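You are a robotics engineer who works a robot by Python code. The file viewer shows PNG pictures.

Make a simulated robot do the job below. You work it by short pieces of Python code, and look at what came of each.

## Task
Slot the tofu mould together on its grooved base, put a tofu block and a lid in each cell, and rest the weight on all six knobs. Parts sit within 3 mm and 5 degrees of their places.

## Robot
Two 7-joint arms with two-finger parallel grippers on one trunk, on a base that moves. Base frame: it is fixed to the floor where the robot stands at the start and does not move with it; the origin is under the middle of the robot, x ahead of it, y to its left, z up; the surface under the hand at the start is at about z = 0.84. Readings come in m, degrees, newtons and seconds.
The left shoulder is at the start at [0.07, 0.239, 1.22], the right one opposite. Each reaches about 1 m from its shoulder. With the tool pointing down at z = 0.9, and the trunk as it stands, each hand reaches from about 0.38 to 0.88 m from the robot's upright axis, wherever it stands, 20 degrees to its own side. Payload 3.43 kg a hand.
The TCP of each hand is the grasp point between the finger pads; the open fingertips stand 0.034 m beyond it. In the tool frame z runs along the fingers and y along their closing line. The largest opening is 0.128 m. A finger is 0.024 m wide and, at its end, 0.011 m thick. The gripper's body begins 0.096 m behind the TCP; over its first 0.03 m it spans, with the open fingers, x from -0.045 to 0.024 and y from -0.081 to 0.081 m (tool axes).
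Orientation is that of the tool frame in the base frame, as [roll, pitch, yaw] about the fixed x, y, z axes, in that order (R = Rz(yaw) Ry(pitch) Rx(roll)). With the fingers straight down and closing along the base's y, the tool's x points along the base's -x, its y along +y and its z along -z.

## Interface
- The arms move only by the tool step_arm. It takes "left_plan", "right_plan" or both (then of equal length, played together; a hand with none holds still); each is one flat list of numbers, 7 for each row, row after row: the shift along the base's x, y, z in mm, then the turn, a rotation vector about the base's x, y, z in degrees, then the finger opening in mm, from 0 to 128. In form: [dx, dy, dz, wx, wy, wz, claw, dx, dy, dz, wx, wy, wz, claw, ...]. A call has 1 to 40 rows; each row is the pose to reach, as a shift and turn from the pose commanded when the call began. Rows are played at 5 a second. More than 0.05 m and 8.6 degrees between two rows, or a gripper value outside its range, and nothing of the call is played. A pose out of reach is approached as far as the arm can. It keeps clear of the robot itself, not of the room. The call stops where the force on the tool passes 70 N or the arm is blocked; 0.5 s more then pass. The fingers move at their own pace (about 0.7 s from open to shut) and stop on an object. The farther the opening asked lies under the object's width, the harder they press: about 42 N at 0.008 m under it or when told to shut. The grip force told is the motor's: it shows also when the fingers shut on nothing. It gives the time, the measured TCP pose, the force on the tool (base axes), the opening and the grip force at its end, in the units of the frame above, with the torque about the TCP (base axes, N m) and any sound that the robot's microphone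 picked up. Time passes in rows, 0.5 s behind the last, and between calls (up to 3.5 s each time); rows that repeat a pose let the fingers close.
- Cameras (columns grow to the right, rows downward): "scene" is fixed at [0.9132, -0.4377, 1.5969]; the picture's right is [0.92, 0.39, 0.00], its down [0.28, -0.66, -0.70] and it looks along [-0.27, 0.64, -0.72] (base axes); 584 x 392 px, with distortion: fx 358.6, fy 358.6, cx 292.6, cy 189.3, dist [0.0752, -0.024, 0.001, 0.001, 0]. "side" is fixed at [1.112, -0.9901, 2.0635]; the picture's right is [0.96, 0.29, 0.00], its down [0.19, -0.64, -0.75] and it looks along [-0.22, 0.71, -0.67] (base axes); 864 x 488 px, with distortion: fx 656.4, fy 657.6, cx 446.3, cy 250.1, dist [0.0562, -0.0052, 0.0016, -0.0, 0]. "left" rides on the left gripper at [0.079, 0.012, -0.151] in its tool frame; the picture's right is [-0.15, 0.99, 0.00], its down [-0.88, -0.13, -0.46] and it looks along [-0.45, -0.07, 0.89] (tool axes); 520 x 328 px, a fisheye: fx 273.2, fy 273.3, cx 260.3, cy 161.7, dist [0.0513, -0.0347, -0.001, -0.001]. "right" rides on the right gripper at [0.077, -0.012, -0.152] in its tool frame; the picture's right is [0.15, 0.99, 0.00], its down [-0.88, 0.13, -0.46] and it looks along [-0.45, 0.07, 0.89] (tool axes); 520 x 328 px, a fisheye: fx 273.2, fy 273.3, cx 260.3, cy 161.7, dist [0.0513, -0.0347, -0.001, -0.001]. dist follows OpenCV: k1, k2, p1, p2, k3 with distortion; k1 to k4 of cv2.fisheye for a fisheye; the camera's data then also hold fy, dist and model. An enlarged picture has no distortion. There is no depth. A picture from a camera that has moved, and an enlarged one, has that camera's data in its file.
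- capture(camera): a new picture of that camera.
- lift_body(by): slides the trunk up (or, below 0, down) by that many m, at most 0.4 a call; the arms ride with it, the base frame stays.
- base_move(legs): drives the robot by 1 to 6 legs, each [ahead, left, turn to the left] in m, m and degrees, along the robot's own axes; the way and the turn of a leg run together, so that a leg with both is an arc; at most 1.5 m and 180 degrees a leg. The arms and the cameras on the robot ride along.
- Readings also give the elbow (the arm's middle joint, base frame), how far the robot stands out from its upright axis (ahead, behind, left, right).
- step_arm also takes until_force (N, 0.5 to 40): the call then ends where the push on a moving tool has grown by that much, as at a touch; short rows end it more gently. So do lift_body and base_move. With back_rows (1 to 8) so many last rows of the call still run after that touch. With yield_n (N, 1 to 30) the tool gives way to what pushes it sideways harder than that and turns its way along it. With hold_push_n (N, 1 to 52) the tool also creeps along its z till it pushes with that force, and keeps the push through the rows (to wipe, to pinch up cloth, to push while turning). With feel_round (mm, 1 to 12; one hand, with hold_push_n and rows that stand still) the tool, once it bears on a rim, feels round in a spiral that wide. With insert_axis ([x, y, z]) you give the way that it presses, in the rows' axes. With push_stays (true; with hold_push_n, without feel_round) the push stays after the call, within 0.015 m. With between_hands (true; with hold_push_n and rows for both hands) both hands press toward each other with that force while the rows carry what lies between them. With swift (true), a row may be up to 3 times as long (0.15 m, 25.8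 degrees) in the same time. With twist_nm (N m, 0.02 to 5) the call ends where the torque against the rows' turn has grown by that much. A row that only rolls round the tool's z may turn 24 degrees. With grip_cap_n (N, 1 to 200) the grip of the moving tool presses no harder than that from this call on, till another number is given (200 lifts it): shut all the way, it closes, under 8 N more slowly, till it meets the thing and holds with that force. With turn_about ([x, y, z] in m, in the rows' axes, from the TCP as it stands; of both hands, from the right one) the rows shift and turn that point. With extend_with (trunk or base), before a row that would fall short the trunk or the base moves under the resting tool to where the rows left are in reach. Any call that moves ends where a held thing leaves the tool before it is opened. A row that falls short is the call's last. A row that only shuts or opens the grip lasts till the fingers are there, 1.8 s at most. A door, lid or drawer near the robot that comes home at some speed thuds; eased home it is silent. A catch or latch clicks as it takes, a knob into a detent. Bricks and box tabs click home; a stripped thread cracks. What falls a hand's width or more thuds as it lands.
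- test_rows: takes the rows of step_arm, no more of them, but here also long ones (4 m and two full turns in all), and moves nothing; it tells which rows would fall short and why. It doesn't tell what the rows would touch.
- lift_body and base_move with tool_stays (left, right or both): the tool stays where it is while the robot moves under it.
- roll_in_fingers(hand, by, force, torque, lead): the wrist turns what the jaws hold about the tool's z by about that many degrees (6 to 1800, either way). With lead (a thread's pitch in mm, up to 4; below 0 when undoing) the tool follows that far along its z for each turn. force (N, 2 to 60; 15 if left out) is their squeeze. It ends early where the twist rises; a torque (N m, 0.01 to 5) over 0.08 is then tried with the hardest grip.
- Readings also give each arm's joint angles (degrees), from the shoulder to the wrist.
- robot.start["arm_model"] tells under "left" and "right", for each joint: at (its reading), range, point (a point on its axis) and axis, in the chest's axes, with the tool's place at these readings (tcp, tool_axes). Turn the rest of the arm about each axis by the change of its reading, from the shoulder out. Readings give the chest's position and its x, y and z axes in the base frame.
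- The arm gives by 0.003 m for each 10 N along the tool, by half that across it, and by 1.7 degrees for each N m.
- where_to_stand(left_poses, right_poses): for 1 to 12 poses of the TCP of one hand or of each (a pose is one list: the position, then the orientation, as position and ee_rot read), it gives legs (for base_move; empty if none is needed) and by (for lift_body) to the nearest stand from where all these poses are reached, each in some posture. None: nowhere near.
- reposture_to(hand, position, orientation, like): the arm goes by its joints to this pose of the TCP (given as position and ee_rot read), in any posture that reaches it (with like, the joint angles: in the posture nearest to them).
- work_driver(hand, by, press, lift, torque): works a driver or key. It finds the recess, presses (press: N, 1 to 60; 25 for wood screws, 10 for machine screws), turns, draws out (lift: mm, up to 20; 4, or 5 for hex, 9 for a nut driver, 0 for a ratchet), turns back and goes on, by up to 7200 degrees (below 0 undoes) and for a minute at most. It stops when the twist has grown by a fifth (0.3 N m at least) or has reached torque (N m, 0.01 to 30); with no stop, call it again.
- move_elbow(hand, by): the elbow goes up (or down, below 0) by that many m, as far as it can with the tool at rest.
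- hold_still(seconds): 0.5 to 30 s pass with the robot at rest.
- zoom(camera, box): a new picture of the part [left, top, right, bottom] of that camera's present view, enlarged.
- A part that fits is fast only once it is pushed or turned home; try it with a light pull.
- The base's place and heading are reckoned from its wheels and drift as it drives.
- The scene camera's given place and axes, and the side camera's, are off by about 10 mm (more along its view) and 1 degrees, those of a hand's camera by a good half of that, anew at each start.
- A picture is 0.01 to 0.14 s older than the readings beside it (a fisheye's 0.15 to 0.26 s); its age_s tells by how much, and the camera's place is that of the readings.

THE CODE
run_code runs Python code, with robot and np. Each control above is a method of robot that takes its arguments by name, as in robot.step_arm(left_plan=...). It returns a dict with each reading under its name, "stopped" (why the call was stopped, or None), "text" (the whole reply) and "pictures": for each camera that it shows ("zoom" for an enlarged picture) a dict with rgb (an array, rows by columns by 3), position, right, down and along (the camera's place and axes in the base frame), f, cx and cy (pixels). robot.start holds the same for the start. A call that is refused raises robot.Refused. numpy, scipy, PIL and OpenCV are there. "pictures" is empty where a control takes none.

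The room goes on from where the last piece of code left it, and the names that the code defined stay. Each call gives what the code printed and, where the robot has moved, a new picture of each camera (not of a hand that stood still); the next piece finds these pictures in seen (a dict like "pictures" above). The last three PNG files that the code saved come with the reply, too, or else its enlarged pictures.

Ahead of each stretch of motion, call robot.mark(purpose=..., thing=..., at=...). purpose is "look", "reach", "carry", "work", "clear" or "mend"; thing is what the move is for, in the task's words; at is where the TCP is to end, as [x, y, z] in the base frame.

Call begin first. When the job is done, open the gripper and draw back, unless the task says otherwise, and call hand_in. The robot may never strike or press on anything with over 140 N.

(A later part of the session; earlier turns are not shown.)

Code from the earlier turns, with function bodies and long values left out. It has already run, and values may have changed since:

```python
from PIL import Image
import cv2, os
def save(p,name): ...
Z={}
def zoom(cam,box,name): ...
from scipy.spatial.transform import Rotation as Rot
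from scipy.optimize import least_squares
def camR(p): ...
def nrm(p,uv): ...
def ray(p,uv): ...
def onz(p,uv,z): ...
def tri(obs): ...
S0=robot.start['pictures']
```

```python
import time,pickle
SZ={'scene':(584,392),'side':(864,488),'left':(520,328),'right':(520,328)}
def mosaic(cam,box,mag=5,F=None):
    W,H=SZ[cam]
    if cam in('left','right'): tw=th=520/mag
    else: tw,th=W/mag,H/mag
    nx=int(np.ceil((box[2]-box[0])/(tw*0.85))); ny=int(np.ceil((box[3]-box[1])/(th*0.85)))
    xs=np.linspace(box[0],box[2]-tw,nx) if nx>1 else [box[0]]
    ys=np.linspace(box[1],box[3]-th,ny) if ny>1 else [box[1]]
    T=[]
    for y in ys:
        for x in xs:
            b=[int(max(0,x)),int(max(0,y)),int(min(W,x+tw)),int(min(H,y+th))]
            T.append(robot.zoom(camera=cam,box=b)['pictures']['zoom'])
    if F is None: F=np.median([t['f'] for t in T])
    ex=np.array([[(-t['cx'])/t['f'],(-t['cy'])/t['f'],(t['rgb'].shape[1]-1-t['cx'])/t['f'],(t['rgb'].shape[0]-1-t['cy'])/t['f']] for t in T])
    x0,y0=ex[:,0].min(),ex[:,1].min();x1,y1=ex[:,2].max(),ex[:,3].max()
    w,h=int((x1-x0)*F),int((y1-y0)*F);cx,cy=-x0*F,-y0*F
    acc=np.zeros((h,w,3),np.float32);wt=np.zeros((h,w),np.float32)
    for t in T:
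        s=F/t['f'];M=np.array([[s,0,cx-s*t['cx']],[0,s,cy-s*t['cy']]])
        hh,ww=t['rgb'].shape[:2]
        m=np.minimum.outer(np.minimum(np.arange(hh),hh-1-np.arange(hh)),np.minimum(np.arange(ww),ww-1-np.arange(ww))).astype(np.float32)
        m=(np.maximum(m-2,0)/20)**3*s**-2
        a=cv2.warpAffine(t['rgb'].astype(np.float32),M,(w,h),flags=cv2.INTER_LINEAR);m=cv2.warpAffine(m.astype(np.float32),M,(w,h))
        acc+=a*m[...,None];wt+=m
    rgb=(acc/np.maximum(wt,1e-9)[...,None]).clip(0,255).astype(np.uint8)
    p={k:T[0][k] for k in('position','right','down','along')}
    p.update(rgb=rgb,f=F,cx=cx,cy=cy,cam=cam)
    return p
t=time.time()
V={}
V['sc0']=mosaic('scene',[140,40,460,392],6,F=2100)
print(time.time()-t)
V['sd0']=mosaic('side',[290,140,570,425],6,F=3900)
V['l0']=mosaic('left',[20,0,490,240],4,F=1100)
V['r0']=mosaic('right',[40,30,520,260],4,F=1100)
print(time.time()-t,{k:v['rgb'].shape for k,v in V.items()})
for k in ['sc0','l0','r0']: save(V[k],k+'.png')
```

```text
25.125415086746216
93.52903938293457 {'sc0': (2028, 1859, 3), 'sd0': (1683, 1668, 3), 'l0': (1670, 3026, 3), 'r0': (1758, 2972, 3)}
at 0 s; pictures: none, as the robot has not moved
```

View /workdir/runs/start0/sc0.png

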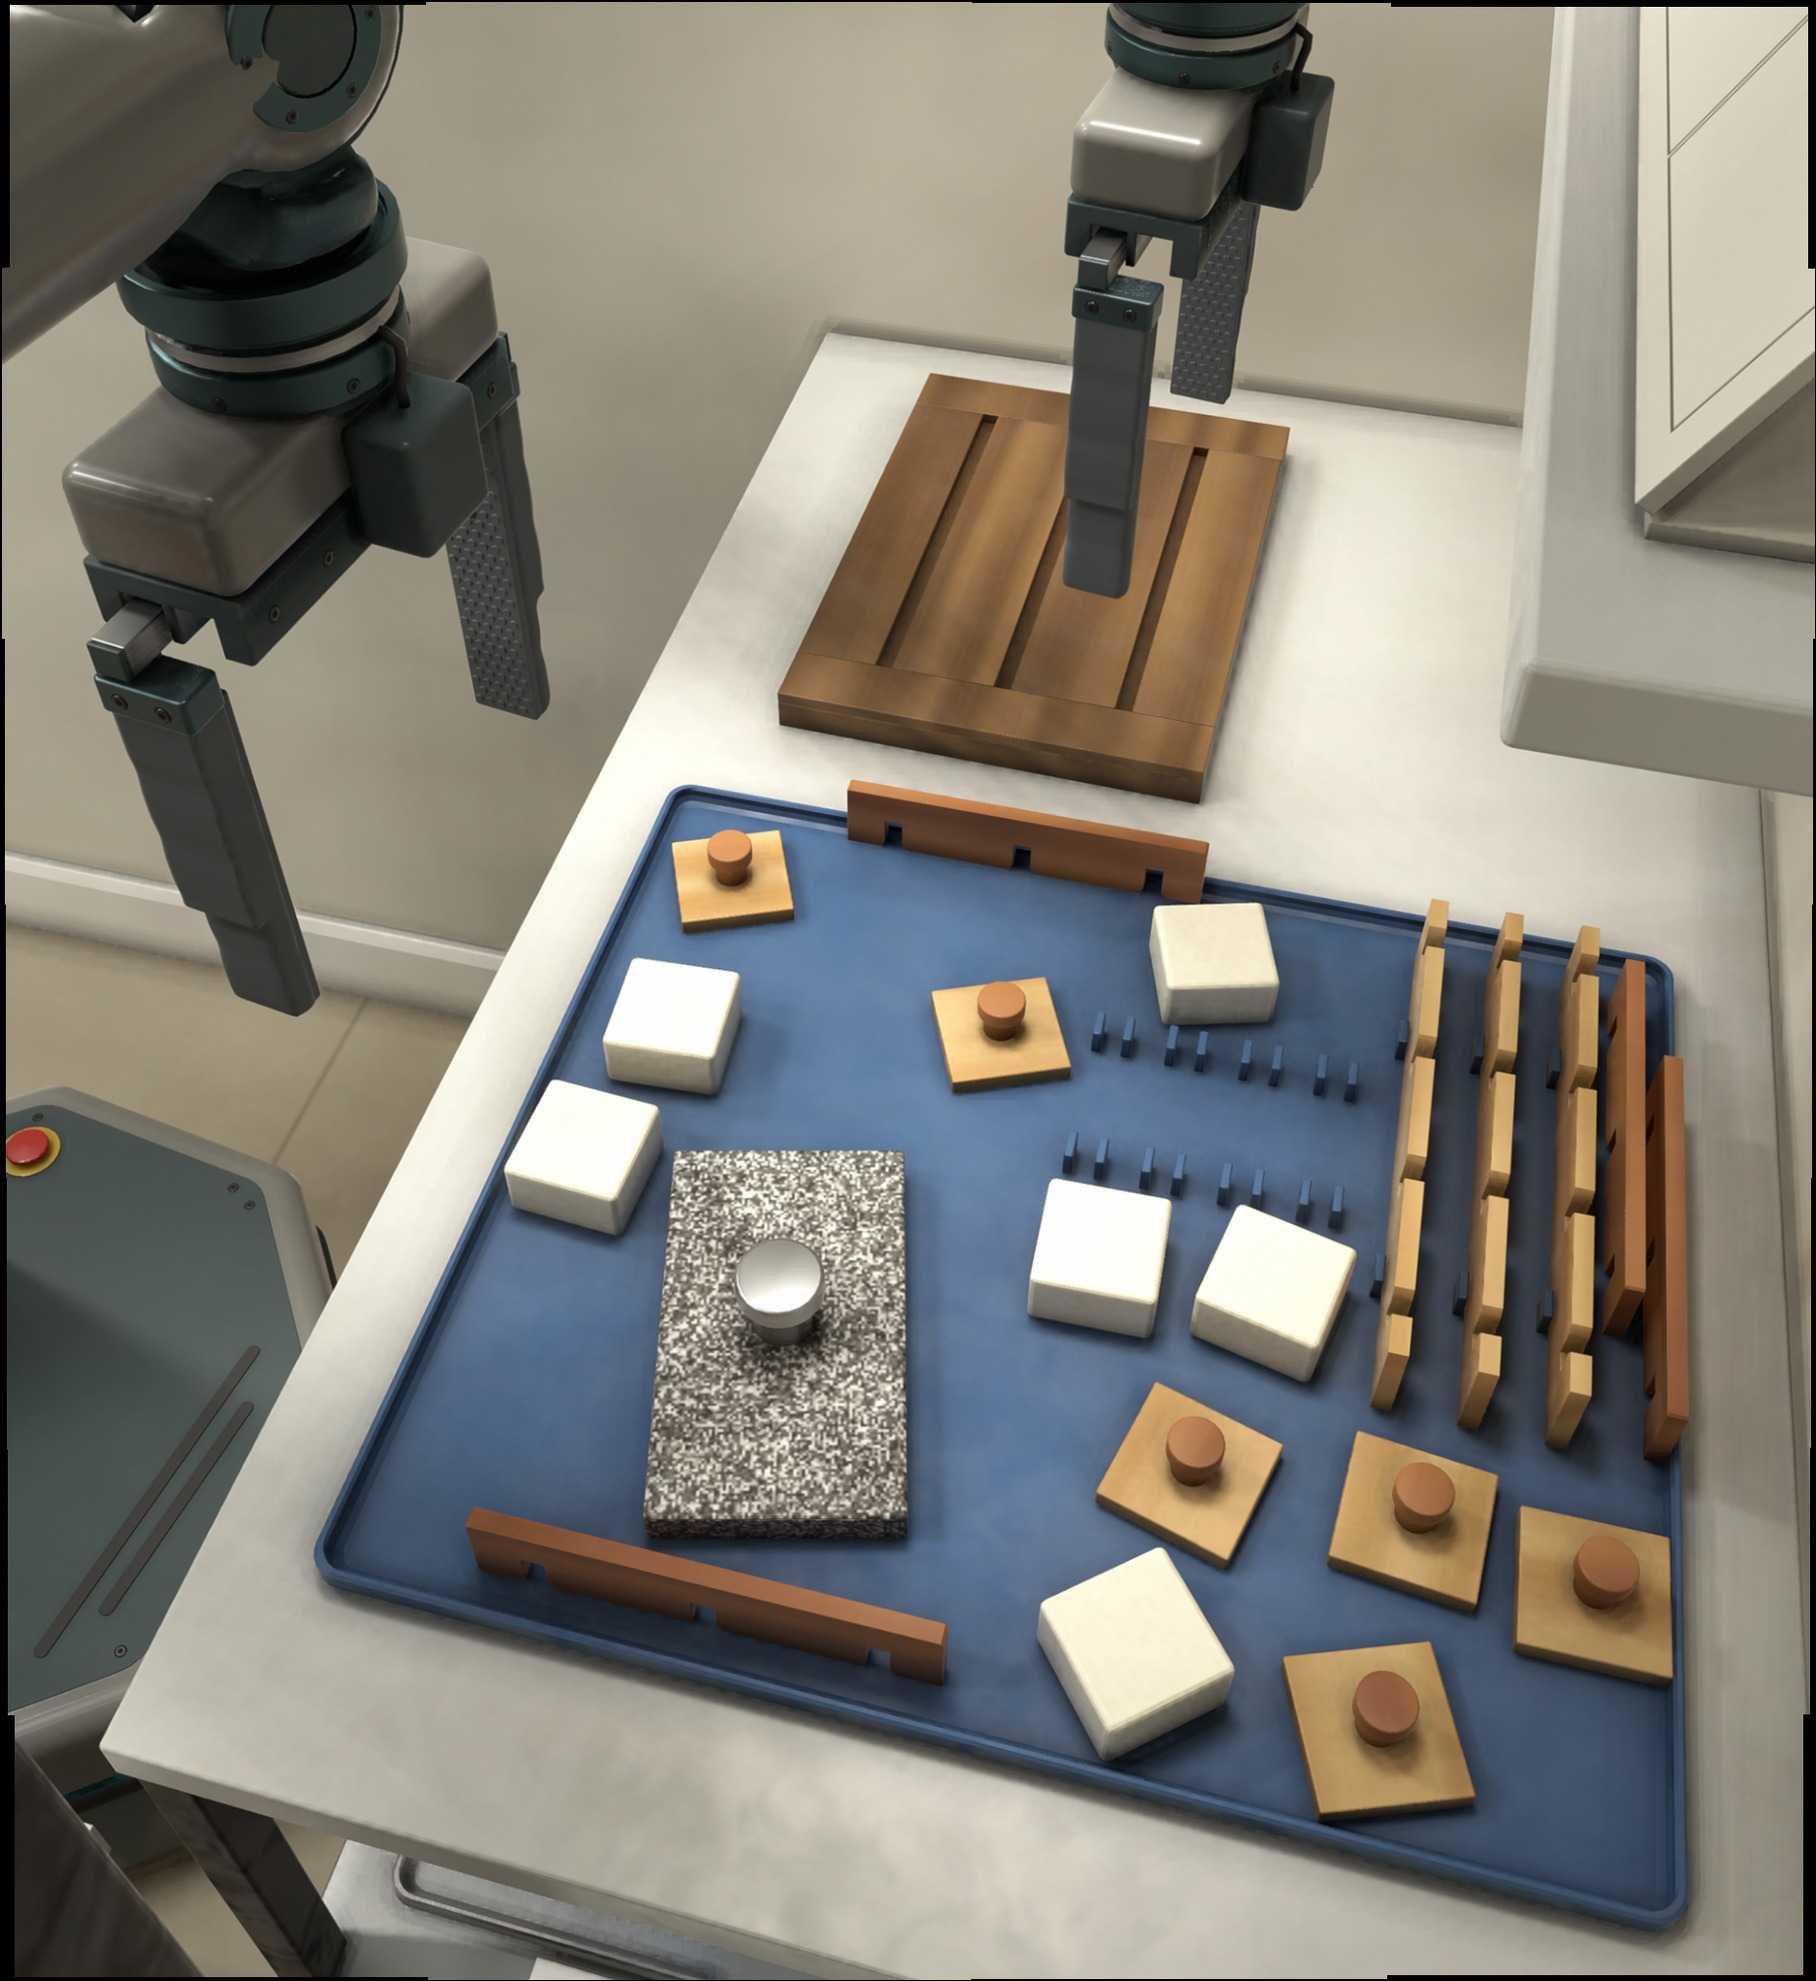

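View /workdir/runs/start0/l0.png

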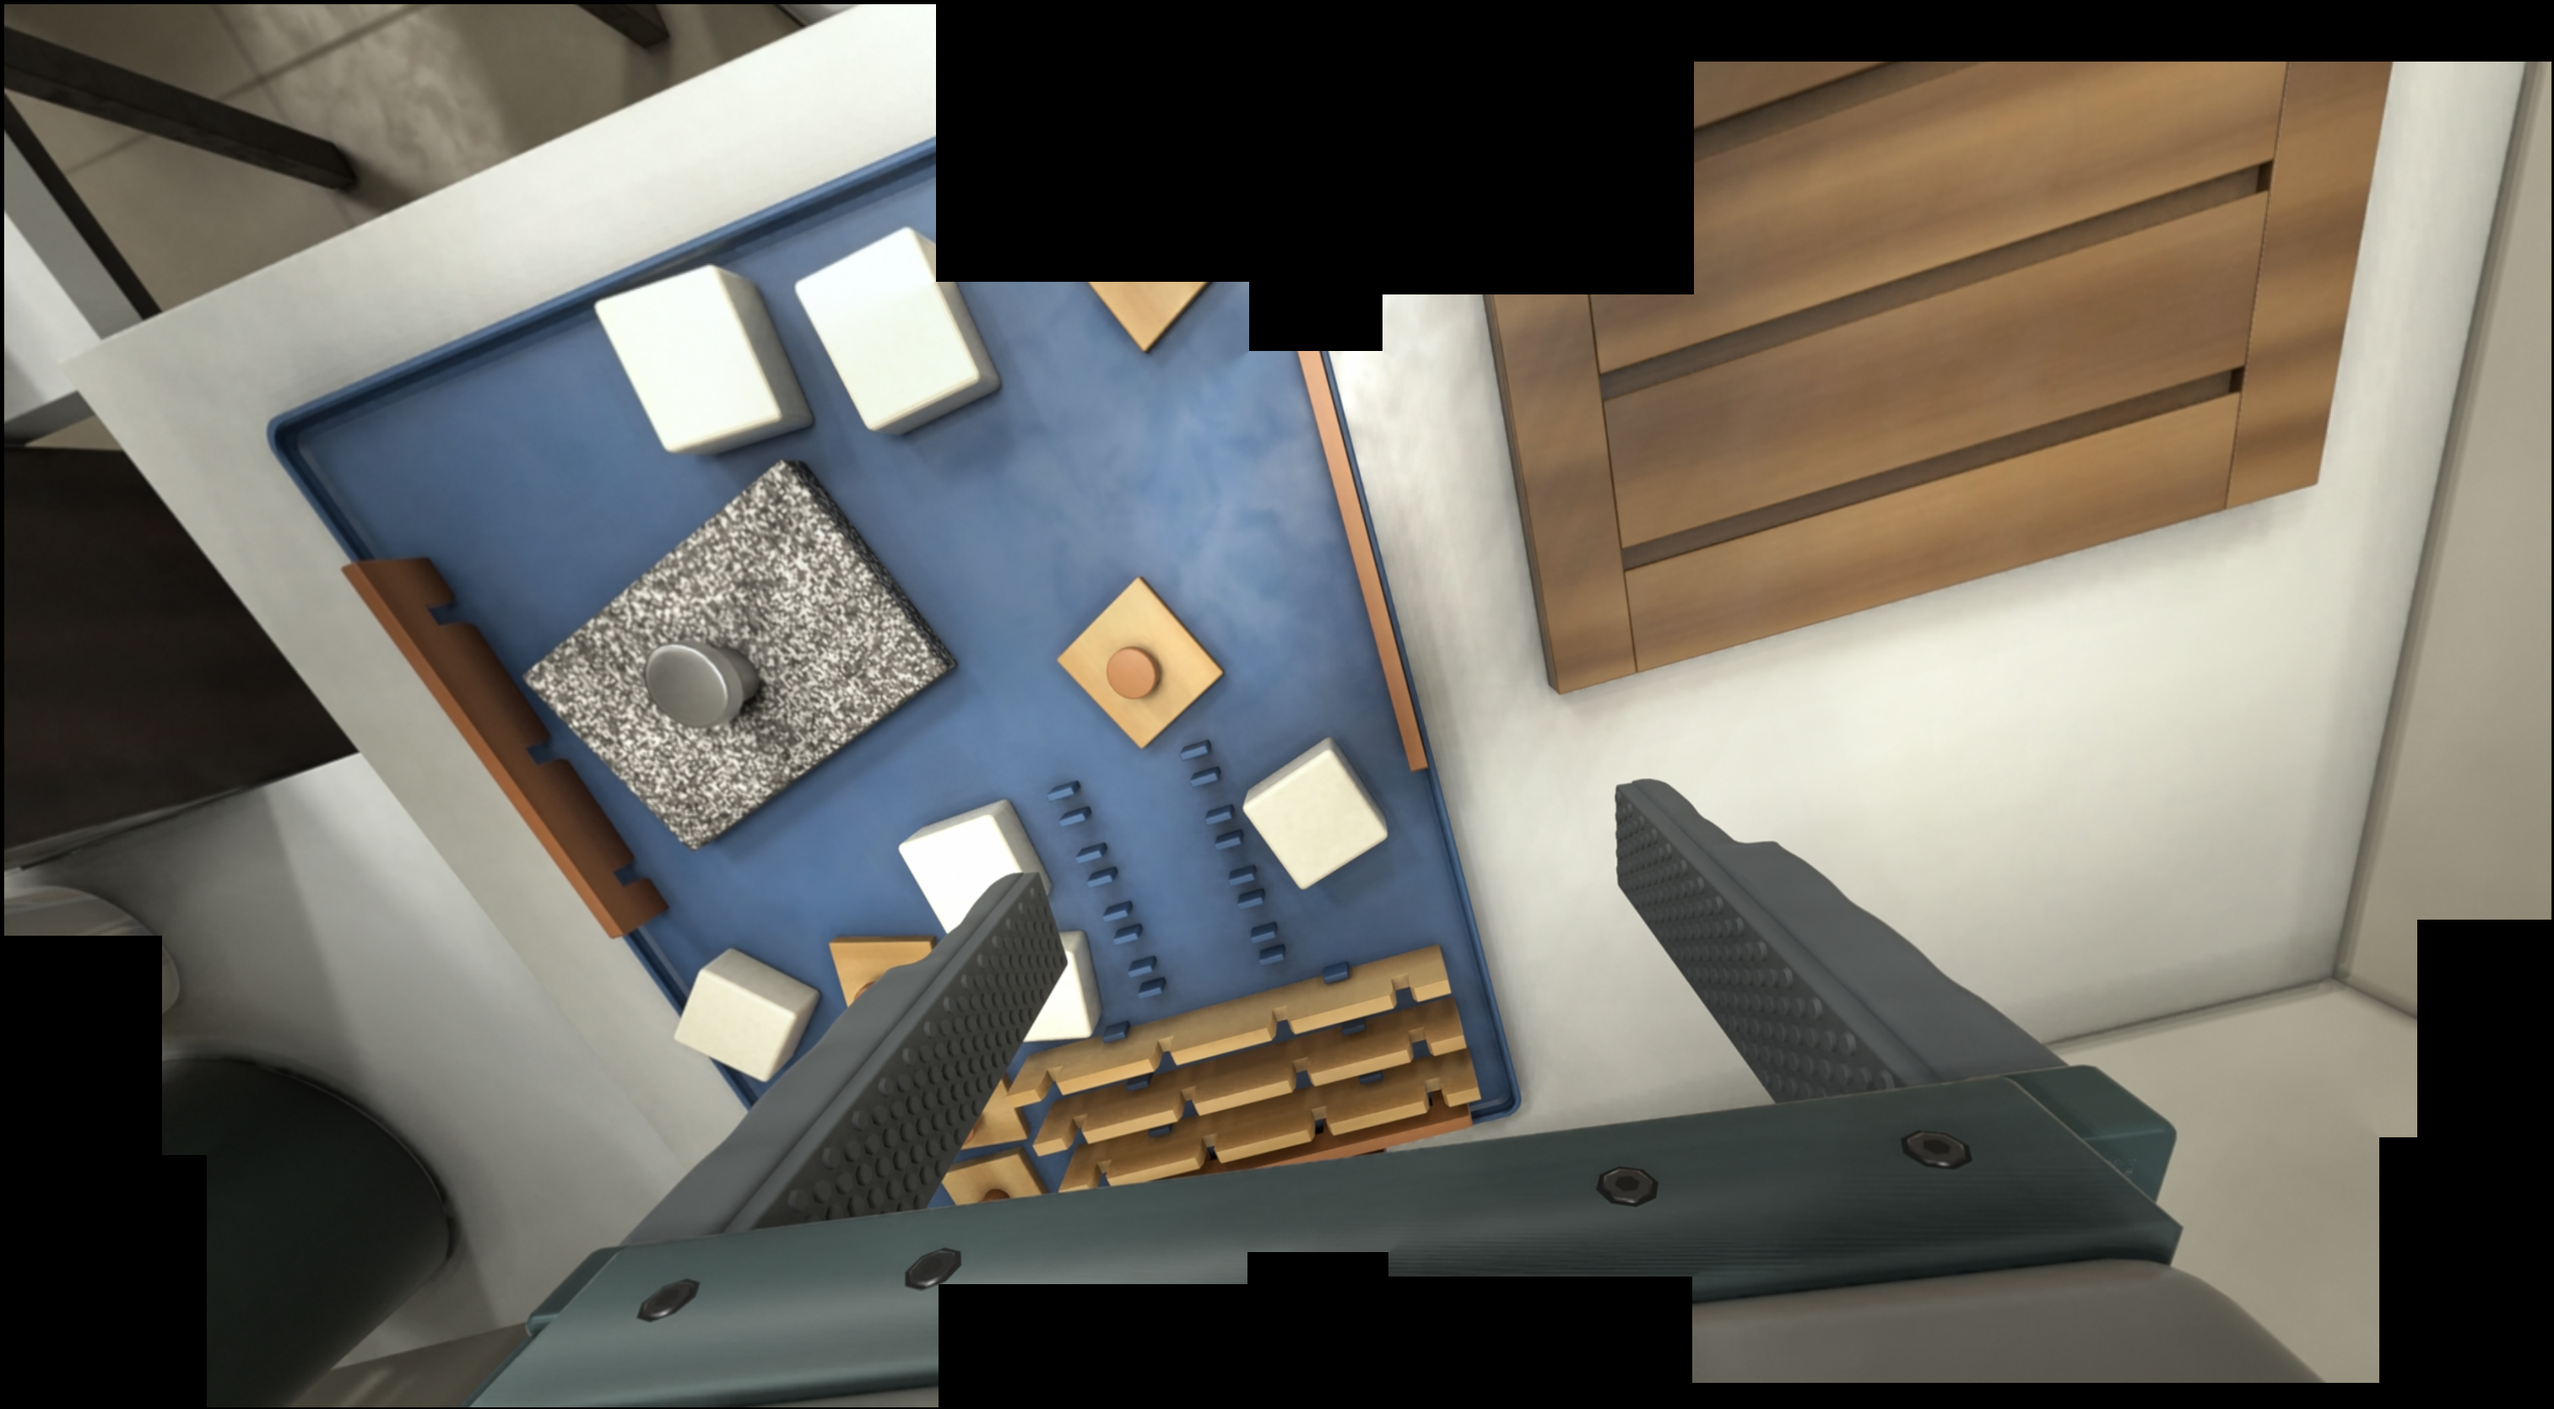

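```python
save(V['sd0'],'sd0.png')
Image.fromarray(V['r0']['rgb'][150:1550,700:2972]).save('r0c.png')
```

```text
at 0 s; pictures: sd0.png
```

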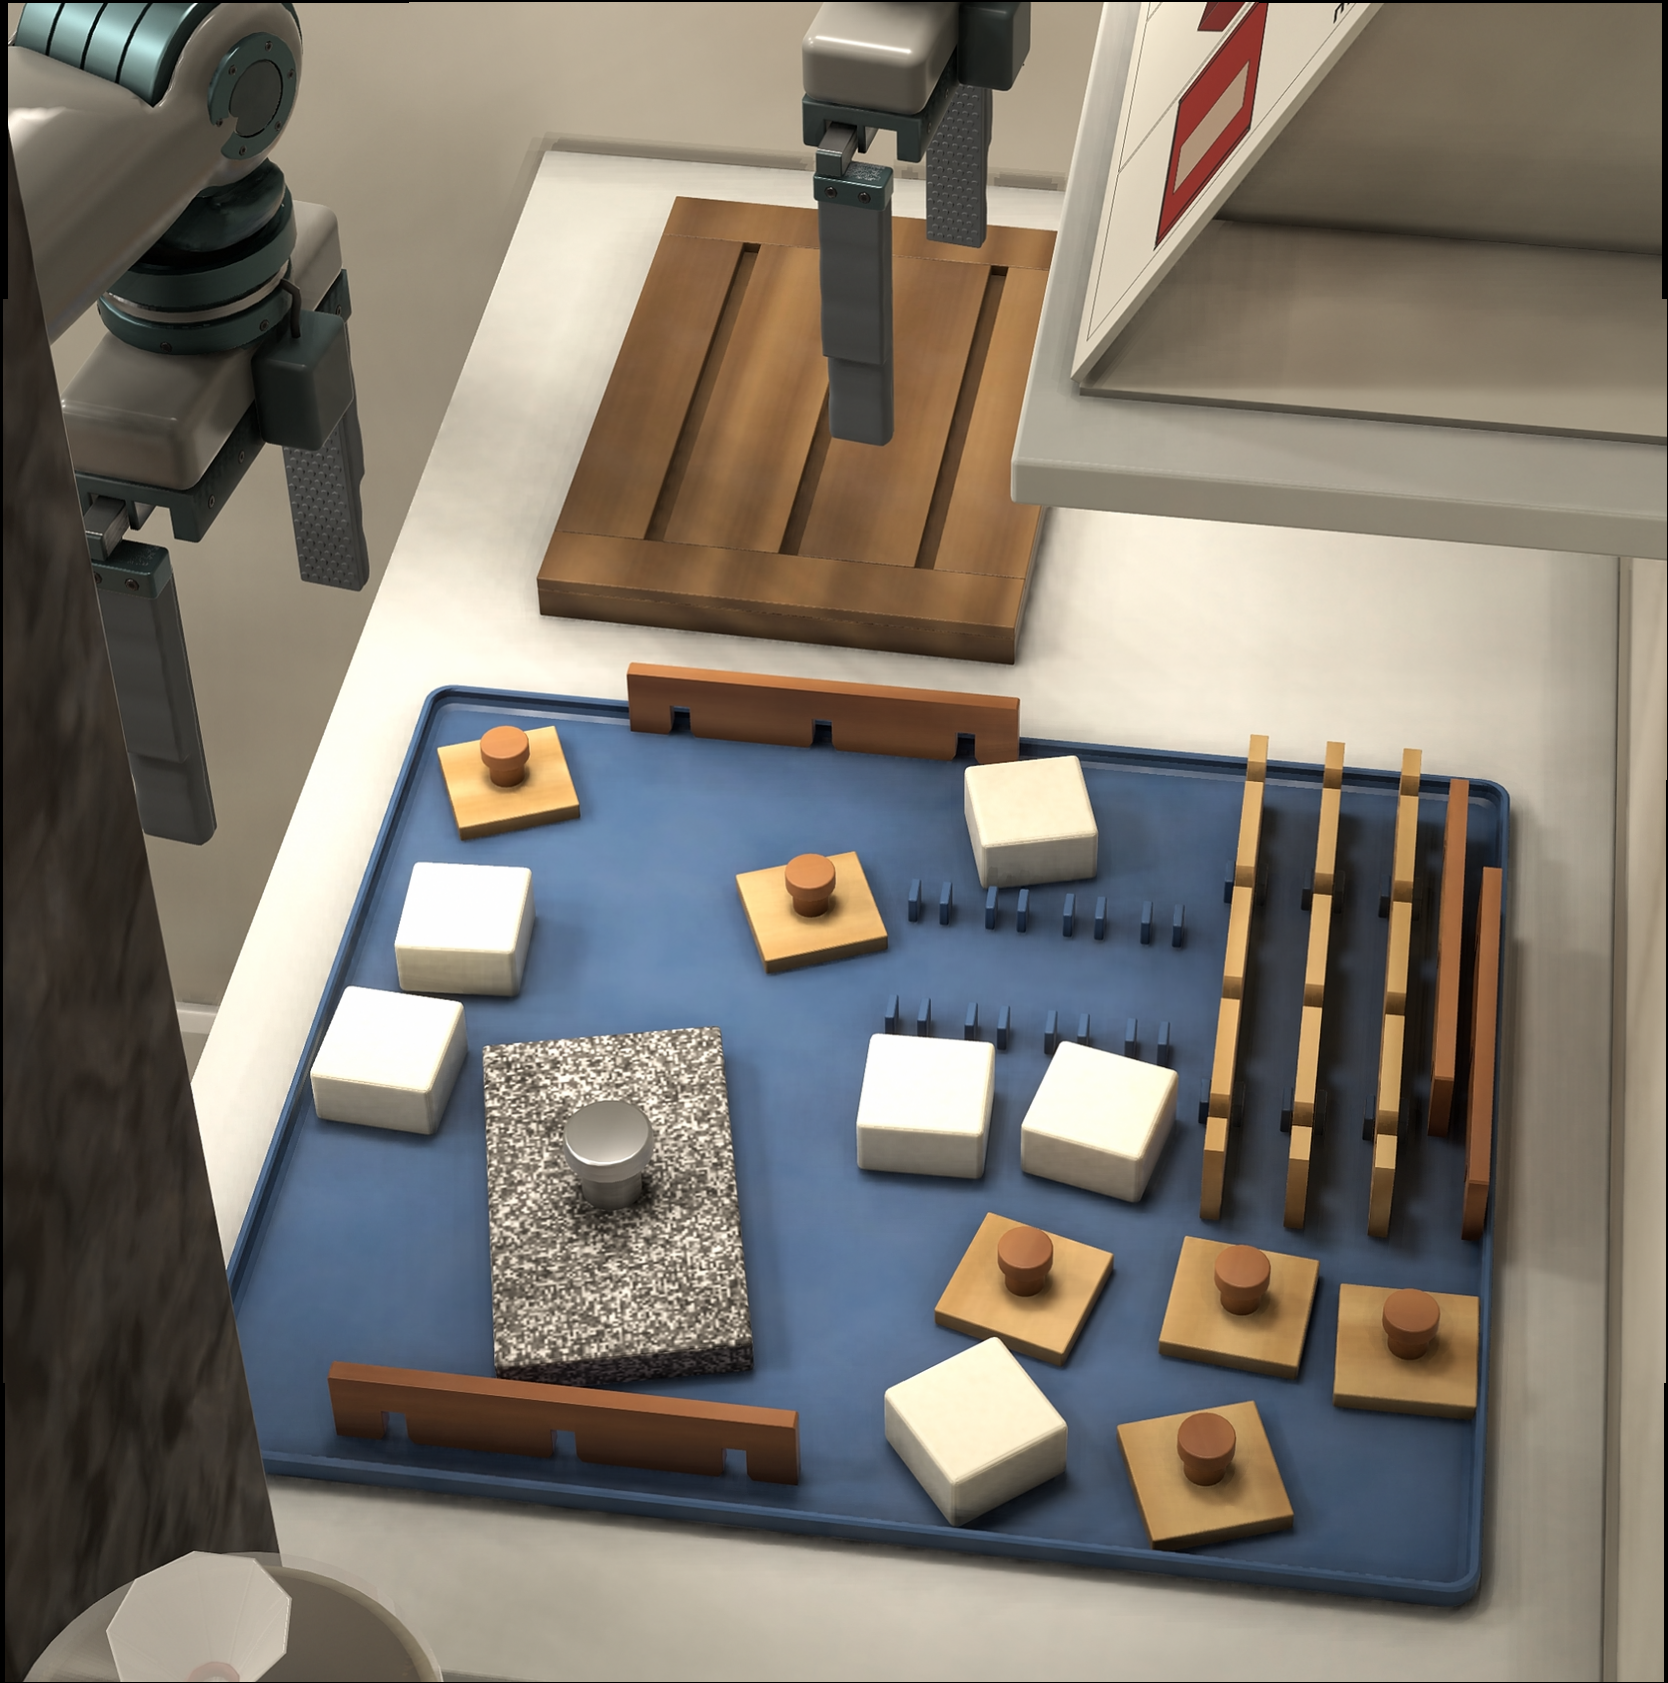

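View /workdir/runs/start0/sd0.png

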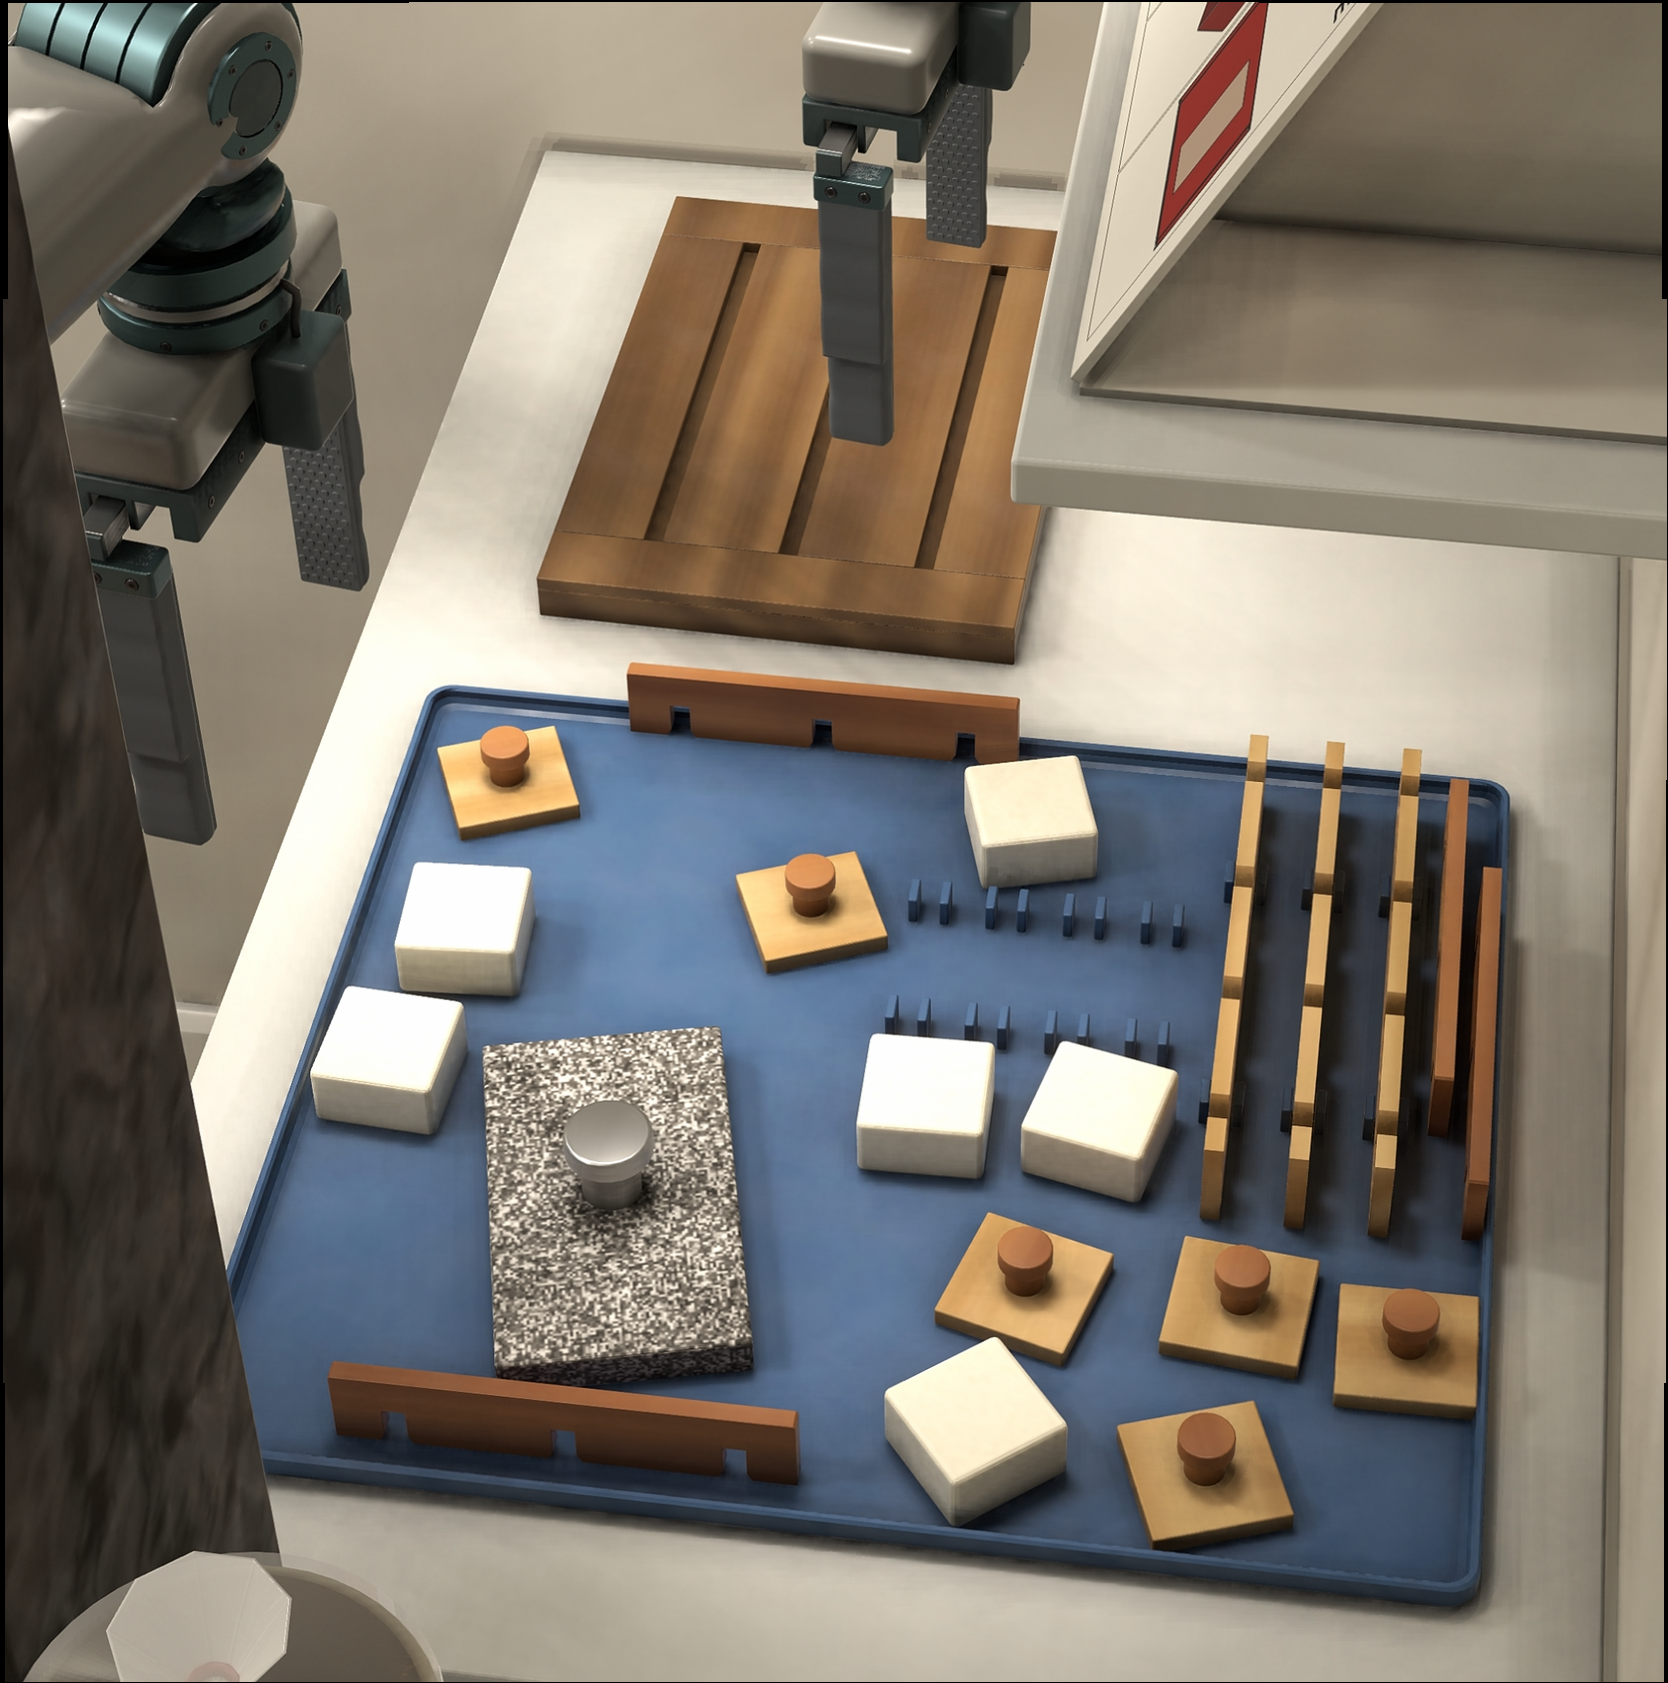

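View /workdir/runs/start0/r0c.png

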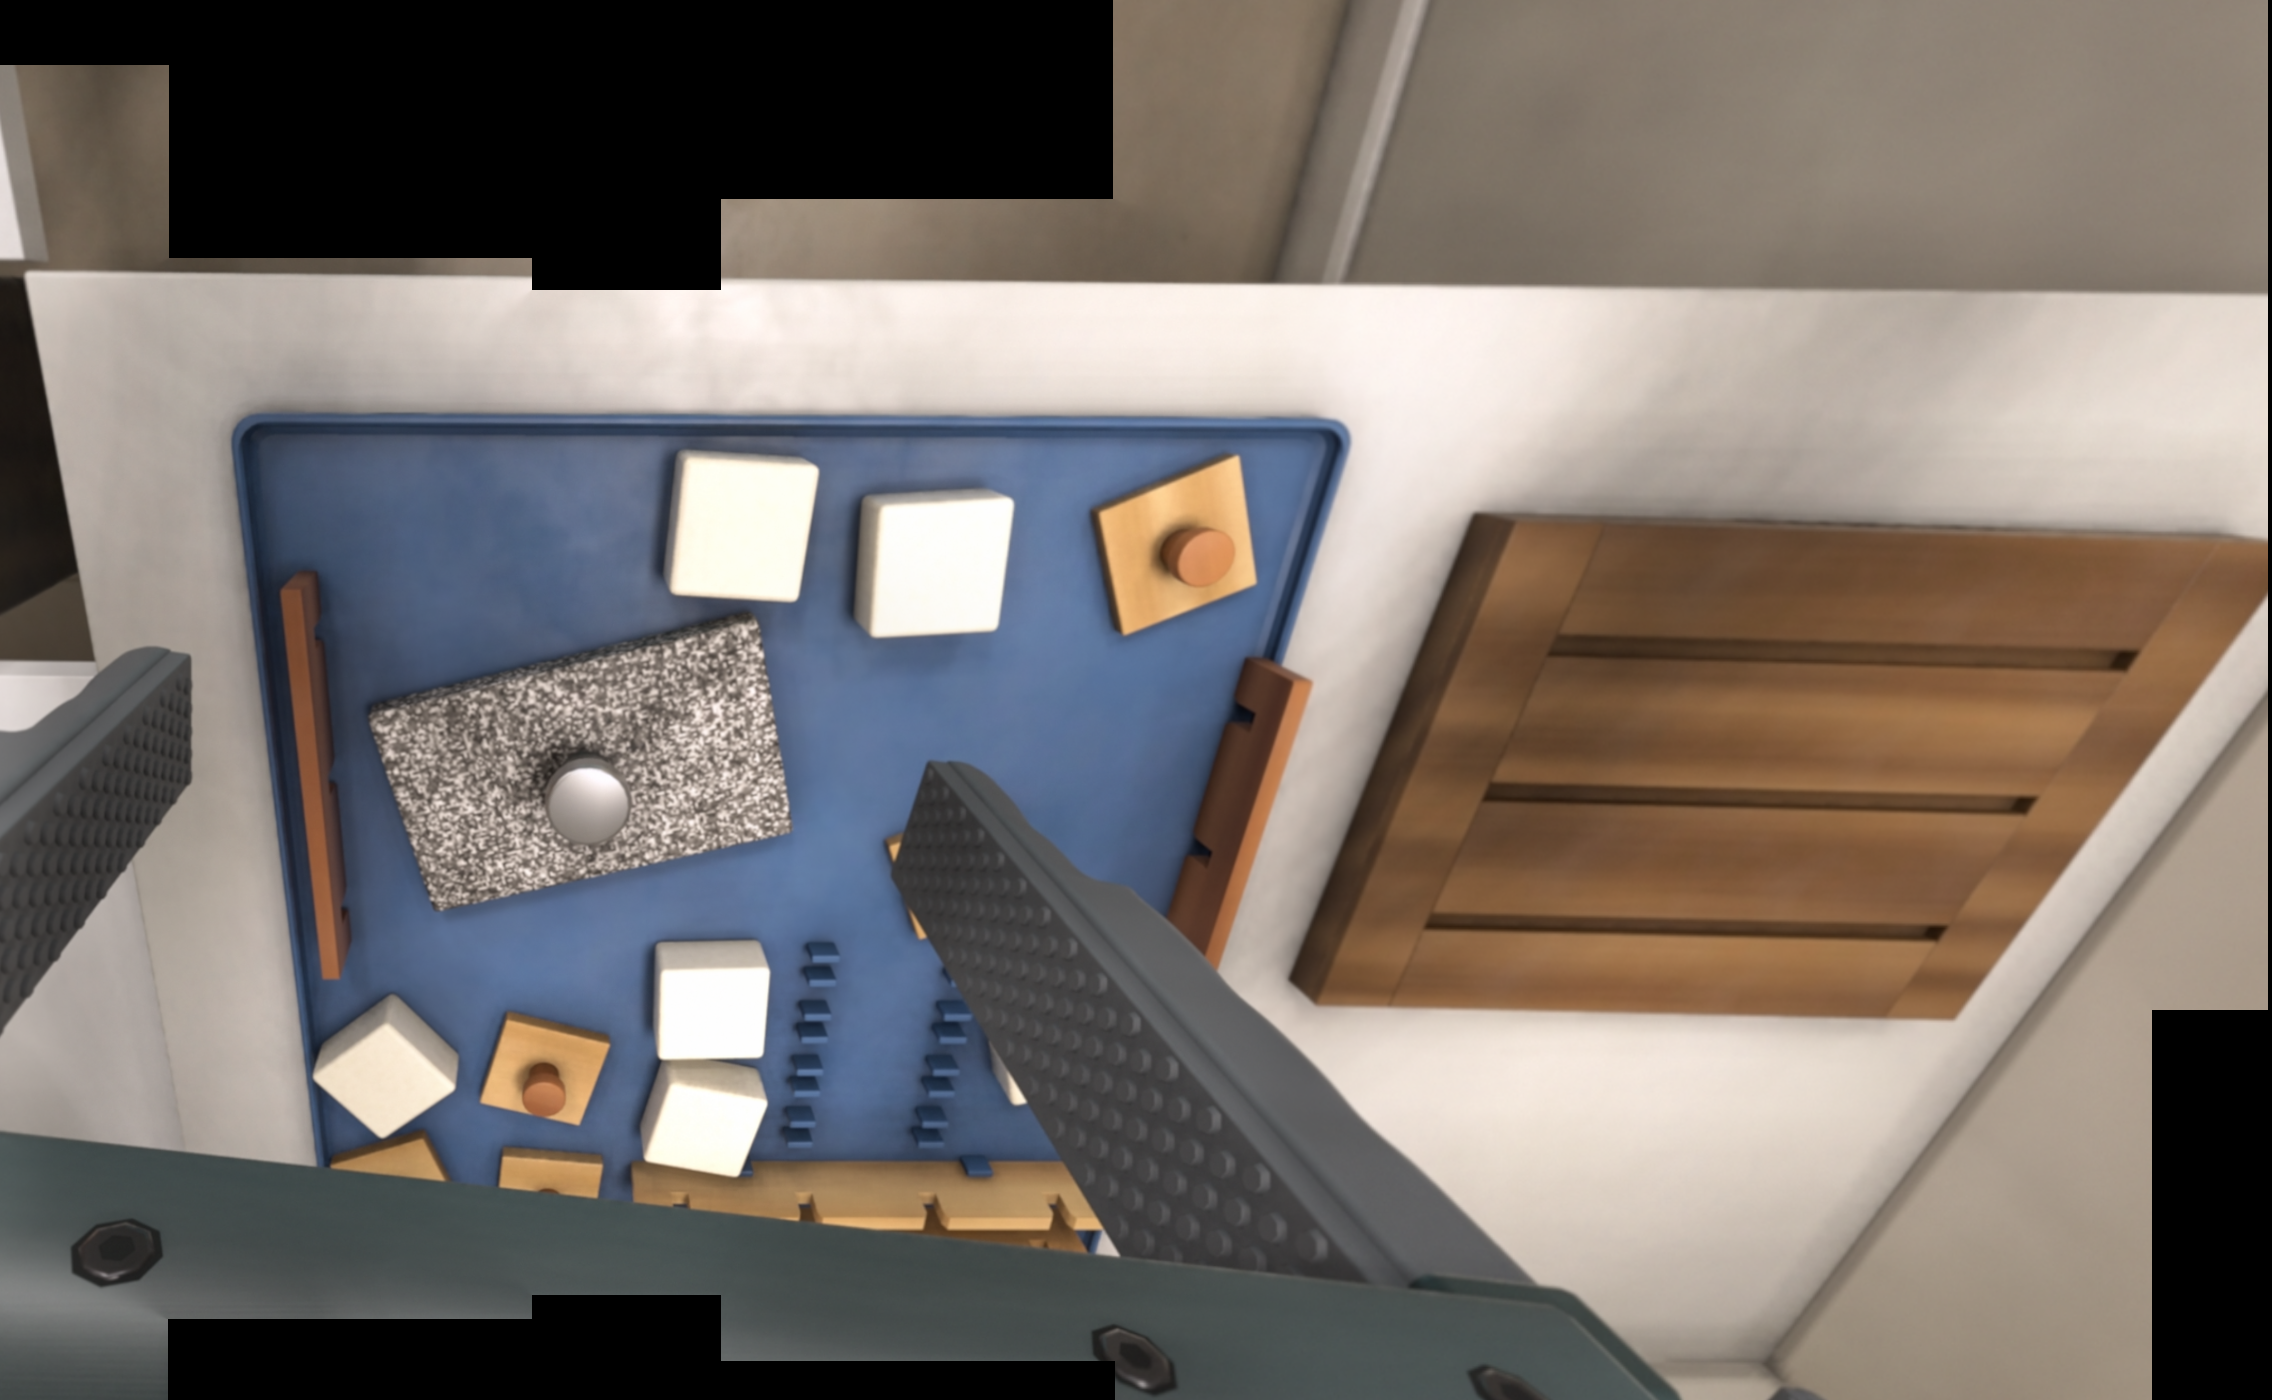

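```python
def poseT(pos,rpy):
    return np.array(pos,float),Rot.from_euler('xyz',rpy,degrees=True).as_matrix()
st=robot.start
def toolpose(r,h): return poseT(r[h+'_position'],r[h+'_ee_rot'])
for k in V: V[k]['tools']={h:toolpose(st,h) for h in('left','right')}; V[k]['ep']=0
CAMS=['scene','side','left','right']
CE={c:np.zeros(6) for c in CAMS}   # errors in camera frame: shift (m), rotvec (rad)
def campose(p,ce=None):
    e=(ce or CE)[p['cam']];R=camR(p)
    return np.array(p['position'],float)+R@e[:3],R@Rot.from_rotvec(e[3:]).as_matrix()
def proj(p,X,ce=None):
    o,R=campose(p,ce);q=(np.atleast_2d(X)-o)@R
    return np.c_[p['cx']+p['f']*q[:,0]/q[:,2],p['cy']+p['f']*q[:,1]/q[:,2]]
def ray(p,uv):
    if 'cam' in p: o,R=campose(p)
    else: o,R=np.array(p['position'],float),camR(p)
    d=R@nrm(p,uv); return o,d/np.linalg.norm(d)
cv={'sc':('sc0',lambda u,v:(u*1.00595,v*1.00595)),'sd':('sd0',lambda u,v:(u,v)),'l':('l0',lambda u,v:(u*1.1747,v*1.1744)),'r':('r0',lambda u,v:(u+700,v+150))}
P={}
def add(n,**k): P[n]=[(cv[a][0],cv[a][1](*b)) for a,b in k.items()]
add('A',sc=(792,706),sd=(537,579),r=(1515,518));add('B',sc=(1224,786),sd=(1015,629),l=(1573,700),r=(1317,1004))
add('C',sc=(1312,436),l=(2337,488),r=(1954,1019));add('D',sc=(947,380),sd=(677,197))
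add('Ab',sc=(794,737),sd=(540,613),r=(1476,514));add('Bb',sc=(1221,817),sd=(1014,663),l=(1562,690),r=(1290,979))
add('g1nm',sc=(891,675),sd=(644,538),r=(1557,634));add('g1np',sc=(907,678),sd=(662,540),r=(1547,656))
add('g2nm',sc=(1011,697),sd=(779,552),l=(1614,377),r=(1492,783));add('g2np',sc=(1028,700),sd=(797,554),l=(1618,404),r=(1483,801))
add('g3nm',sc=(1135,719),sd=(915,567),l=(1636,553),r=(1432,914));add('g3np',sc=(1152,722),sd=(933,569),l=(1639,576),r=(1424,930))
add('g1fm',sc=(1001,422),sd=(743,242),r=(2141,651));add('g1fp',sc=(1015,424),sd=(760,244),r=(2125,672))
add('g3fm',sc=(1215,455),sd=(992,265),l=(2264,369),r=(1947,926));add('g3fp',sc=(1230,457),sd=(1009,267),l=(2260,395),r=(1936,941))
add('K1',sc=(742,861),sd=(505,742),r=(1203,557));add('K2',sc=(1019,1017),sd=(810,871),l=(1141,679));add('K3',sc=(1217,1465),sd=(1026,1246),r=(544,1098))
add('K4',sc=(1449,1513),sd=(1243,1264));add('K5',sc=(1635,1591),sd=(1411,1310));add('K6',sc=(1411,1731),sd=(1206,1435))
add('KW',sc=(793,1298),sd=(609,1133),l=(693,691),r=(588,805))
for i,(a,b,c) in enumerate(zip([(948,1009),(1063,994),(1089,1086),(970,1101)],[(736,874),(856,852),(888,936),(767,961)],[(1151,584),(1233,679),(1151,754),(1067,665)])): add('lid2_%d'%i,sc=a,sd=b,l=c)
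for i,(a,b,c) in enumerate(zip([(684,857),(793,845),(808,926),(695,940)],[(437,747),(555,727),(579,804),(461,826)],[(1240,455),(1256,583),(1123,634),(1099,512)])): add('lid1_%d'%i,sc=a,sd=b,r=c)
for i,(a,b,c,d) in enumerate(zip([(481,1535),(474,1553),(964,1654),(962,1674)],[(333,1362),(328,1377),(797,1411),(797,1426)],[(362,568),(345,573),(629,942),(616,947)],[(300,588),(281,589),(340,978),(322,979)])): add('c1_%d'%i,sc=a,sd=b,l=c,r=d)
add('c2_0',sc=(866,794),sd=(630,662),r=(1311,682));add('c2_1',sc=(863,803),sd=(627,672),r=(1295,680));add('c2_2',sc=(1230,858),sd=(1019,699),l=(1439,774));add('c2_3',sc=(1228,867),sd=(1018,709),l=(1423,777))
add('L1_0',sc=(1456,915),sd=(1251,735),l=(1461,988));add('L1_1',sc=(1474,917),sd=(1269,736),l=(1464,1002));add('L1_2',sc=(1413,1372),sd=(1204,1150),l=(1015,1103));add('L1_3',sc=(1433,1375),sd=(1224,1151),l=(1019,1118))
add('tabcorner',sc=(101,1777),l=(60,365),r=(25,270))
add('shelf',sc=(1545,675),sd=(1013,462));add('shelfb',sc=(1530,757),sd=(1012,500))
# fingertips: (hand,sx,sy)
FT=[('left',1,1,'l',(1631,793)),('left',-1,1,'l',(1632,892)),('left',1,-1,'l',(1047,881)),('left',-1,-1,'l',(1076,971)),
('left',1,1,'sc',(1191,401)),('left',-1,1,'sc',(1247,410)),('left',1,1,'sd',(927,239)),('left',-1,1,'sd',(980,247)),
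('right',1,1,'sc',(486,714)),('right',-1,1,'sc',(545,731)),('right',1,1,'sd',(302,580)),('right',-1,1,'sd',(360,590)),
('right',1,1,'r',(930,762)),('right',-1,1,'r',(891,872)),('right',1,-1,'r',(190,655)),('right',-1,-1,'r',(191,781))]
names=list(P);X0=np.array([tri([(V[v],uv) for v,uv in P[n]])[0] for n in names])
def res(x):
    ce={c:x[6*i:6*i+6] for i,c in enumerate(CAMS)};tip=x[24:27];X=x[27:].reshape(-1,3);r=[]
    for n,Xi in zip(names,X):
        for v,uv in P[n]: r+=list((proj(V[v],Xi,ce)[0]-uv)/1.5)
    for h,sx,sy,c,uv in FT:
        v=V[cv[c][0]];o,R=v['tools'][h]
        r+=list((proj(v,o+R@(tip*[sx,sy,1]),ce)[0]-cv[c][1](*uv))/3)
    for c in CAMS:
        s=1 if c in('scene','side') else .55
        r+=list(ce[c][:3]/(.008*s))+list(ce[c][3:]/np.radians(.8*s))
    r+=list((tip-[.011,.064,.034])/[.001,.0005,.001])
    return np.array(r)
sol=least_squares(res,np.r_[np.zeros(24),.011,.064,.034,X0.ravel()],x_scale=1e-3,loss='soft_l1',f_scale=2)
x=sol.x;print(np.sqrt(np.mean(res(x)**2)),x[24:27])
for i,c in enumerate(CAMS): CE[c]=x[6*i:6*i+6].copy();print(c,CE[c][:3]*1000,np.degrees(CE[c][3:]))
XP=dict(zip(names,x[27:].reshape(-1,3)))
for n in names: print(n,XP[n],[round(float(np.linalg.norm(proj(V[v],XP[n])[0]-uv)),1) for v,uv in P[n]])
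print(res(x)[-27-32:-27].reshape(-1,2).T*3)
```

```text
0.4698654588552811 [0.0114 0.0647 0.0342]
scene [ 3.6745 -3.5448 13.5198] [ 0.1959 -0.0181  0.2966]
side [-3.9633 -0.0531 -1.5029] [0.2886 0.9177 0.5605]
left [  2.9153   8.8517 -10.3286] [-0.0293 -0.3874  0.4385]
right [-1.7119  1.1752  5.9202] [-0.4046  0.1836  0.0872]
A [0.5447 0.3174 0.8595] [1.1, 0.7, 1.3]
B [0.7729 0.3438 0.8619] [0.7, 0.9, 0.4, 1.1]
C [0.7356 0.6603 0.8631] [0.7, 0.5, 1.0]
D [0.5123 0.6228 0.8697] [0.1, 0.1]
Ab [0.5459 0.3164 0.84  ] [0.9, 1.1, 1.3]
Bb [0.7728 0.3437 0.8401] [1.6, 1.0, 2.0, 1.0]
g1nm [0.585  0.3569 0.8629] [0.8, 0.4, 0.8]
g1np [0.5941 0.3573 0.8635] [0.7, 0.2, 0.6]
g2nm [0.6504 0.3651 0.8632] [0.4, 0.6, 0.4, 0.7]
g2np [0.6595 0.3664 0.8628] [0.5, 0.7, 0.8, 0.1]
g3nm [0.716  0.3727 0.8633] [0.6, 1.0, 1.2, 1.2]
g3np [0.725  0.3738 0.8633] [0.8, 0.9, 0.4, 0.7]
g1fm [0.556  0.6016 0.8635] [0.6, 0.4, 0.2]
g1fp [0.5651 0.6023 0.8636] [0.2, 0.1, 0.1]
g3fm [0.6873 0.6184 0.8632] [0.6, 0.4, 0.5, 1.0]
g3fp [0.6961 0.6196 0.8629] [0.4, 0.4, 0.2, 0.3]
K1 [0.5757 0.193  0.8725] [0.9, 1.1, 1.6]
K2 [0.7321 0.1529 0.8724] [0.2, 0.2, 0.3]
K3 [ 0.8758 -0.0244  0.8731] [0.2, 0.4, 0.4]
K4 [ 0.96   -0.0109  0.8745] [0.7, 0.7]
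K5 [ 1.0274 -0.0149  0.8741] [0.6, 0.6]
K6 [ 0.9646 -0.0952  0.8747] [0.1, 0.1]
KW [ 0.7054 -0.0309  0.8937] [0.1, 0.9, 1.0, 0.3]
lid2_0 [0.6953 0.1624 0.8512] [1.4, 1.6, 2.3]
lid2_1 [0.7413 0.1903 0.8516] [0.8, 0.6, 0.2]
lid2_2 [0.7696 0.144  0.8515] [0.2, 0.7, 0.6]
lid2_3 [0.7236 0.1158 0.8512] [0.4, 0.5, 0.1]
lid1_0 [0.5381 0.2029 0.8517] [0.2, 0.8, 0.6]
lid1_1 [0.5846 0.2317 0.8509] [0.8, 1.1, 0.5]
lid1_2 [0.6131 0.1853 0.851 ] [1.0, 0.8, 0.1]
lid1_3 [0.5672 0.1566 0.8511] [1.3, 1.5, 0.4]
c1_0 [ 0.6377 -0.1557  0.8769] [1.6, 0.8, 1.9, 0.5]
c1_1 [ 0.6388 -0.1631  0.8777] [0.4, 0.3, 0.6, 0.5]
c1_2 [ 0.815  -0.1298  0.8784] [1.2, 0.9, 0.4, 1.4]
c1_3 [ 0.8169 -0.1372  0.8791] [1.1, 1.0, 1.5, 0.5]
c2_0 [0.6154 0.2521 0.88  ] [0.4, 0.5, 0.2]
c2_1 [0.6159 0.2464 0.8788] [0.7, 0.7, 0.8]
c2_2 [0.7926 0.2782 0.8795] [0.0, 0.6, 0.5]
c2_3 [0.7934 0.2711 0.8798] [1.0, 0.9, 1.2]
L1_0 [0.8999 0.2767 0.8858] [1.0, 0.5, 1.1]
L1_1 [0.9077 0.2774 0.8867] [0.5, 0.2, 0.7]
L1_2 [0.9338 0.0338 0.8851] [2.1, 1.0, 1.6]
L1_3 [0.9416 0.034  0.8873] [2.0, 1.8, 0.6]
tabcorner [ 0.5435 -0.2713  0.8359] [0.2, 0.6, 0.7]
shelf [ 0.9107 -0.2101  1.4189] [0.3, 0.6]
shelfb [ 0.9117 -0.2147  1.4093] [0.3, 0.6]
[[-2.2463 -0.7013  0.2555  0.5657  1.6686 -0.6732  3.2999  2.5789 -1.2938  0.0974  1.0056  0.5443 -1.9602  0.0684  1.09    0.3503]
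 [-0.6704 -1.1802  0.8114  1.0375 -2.7375 -0.0322 -1.3248 -0.6977 -0.7707 -0.1279 -2.     -0.8548 -2.7843  0.2264  1.118  -1.185 ]]
at 0 s; pictures: none, as the robot has not moved
```

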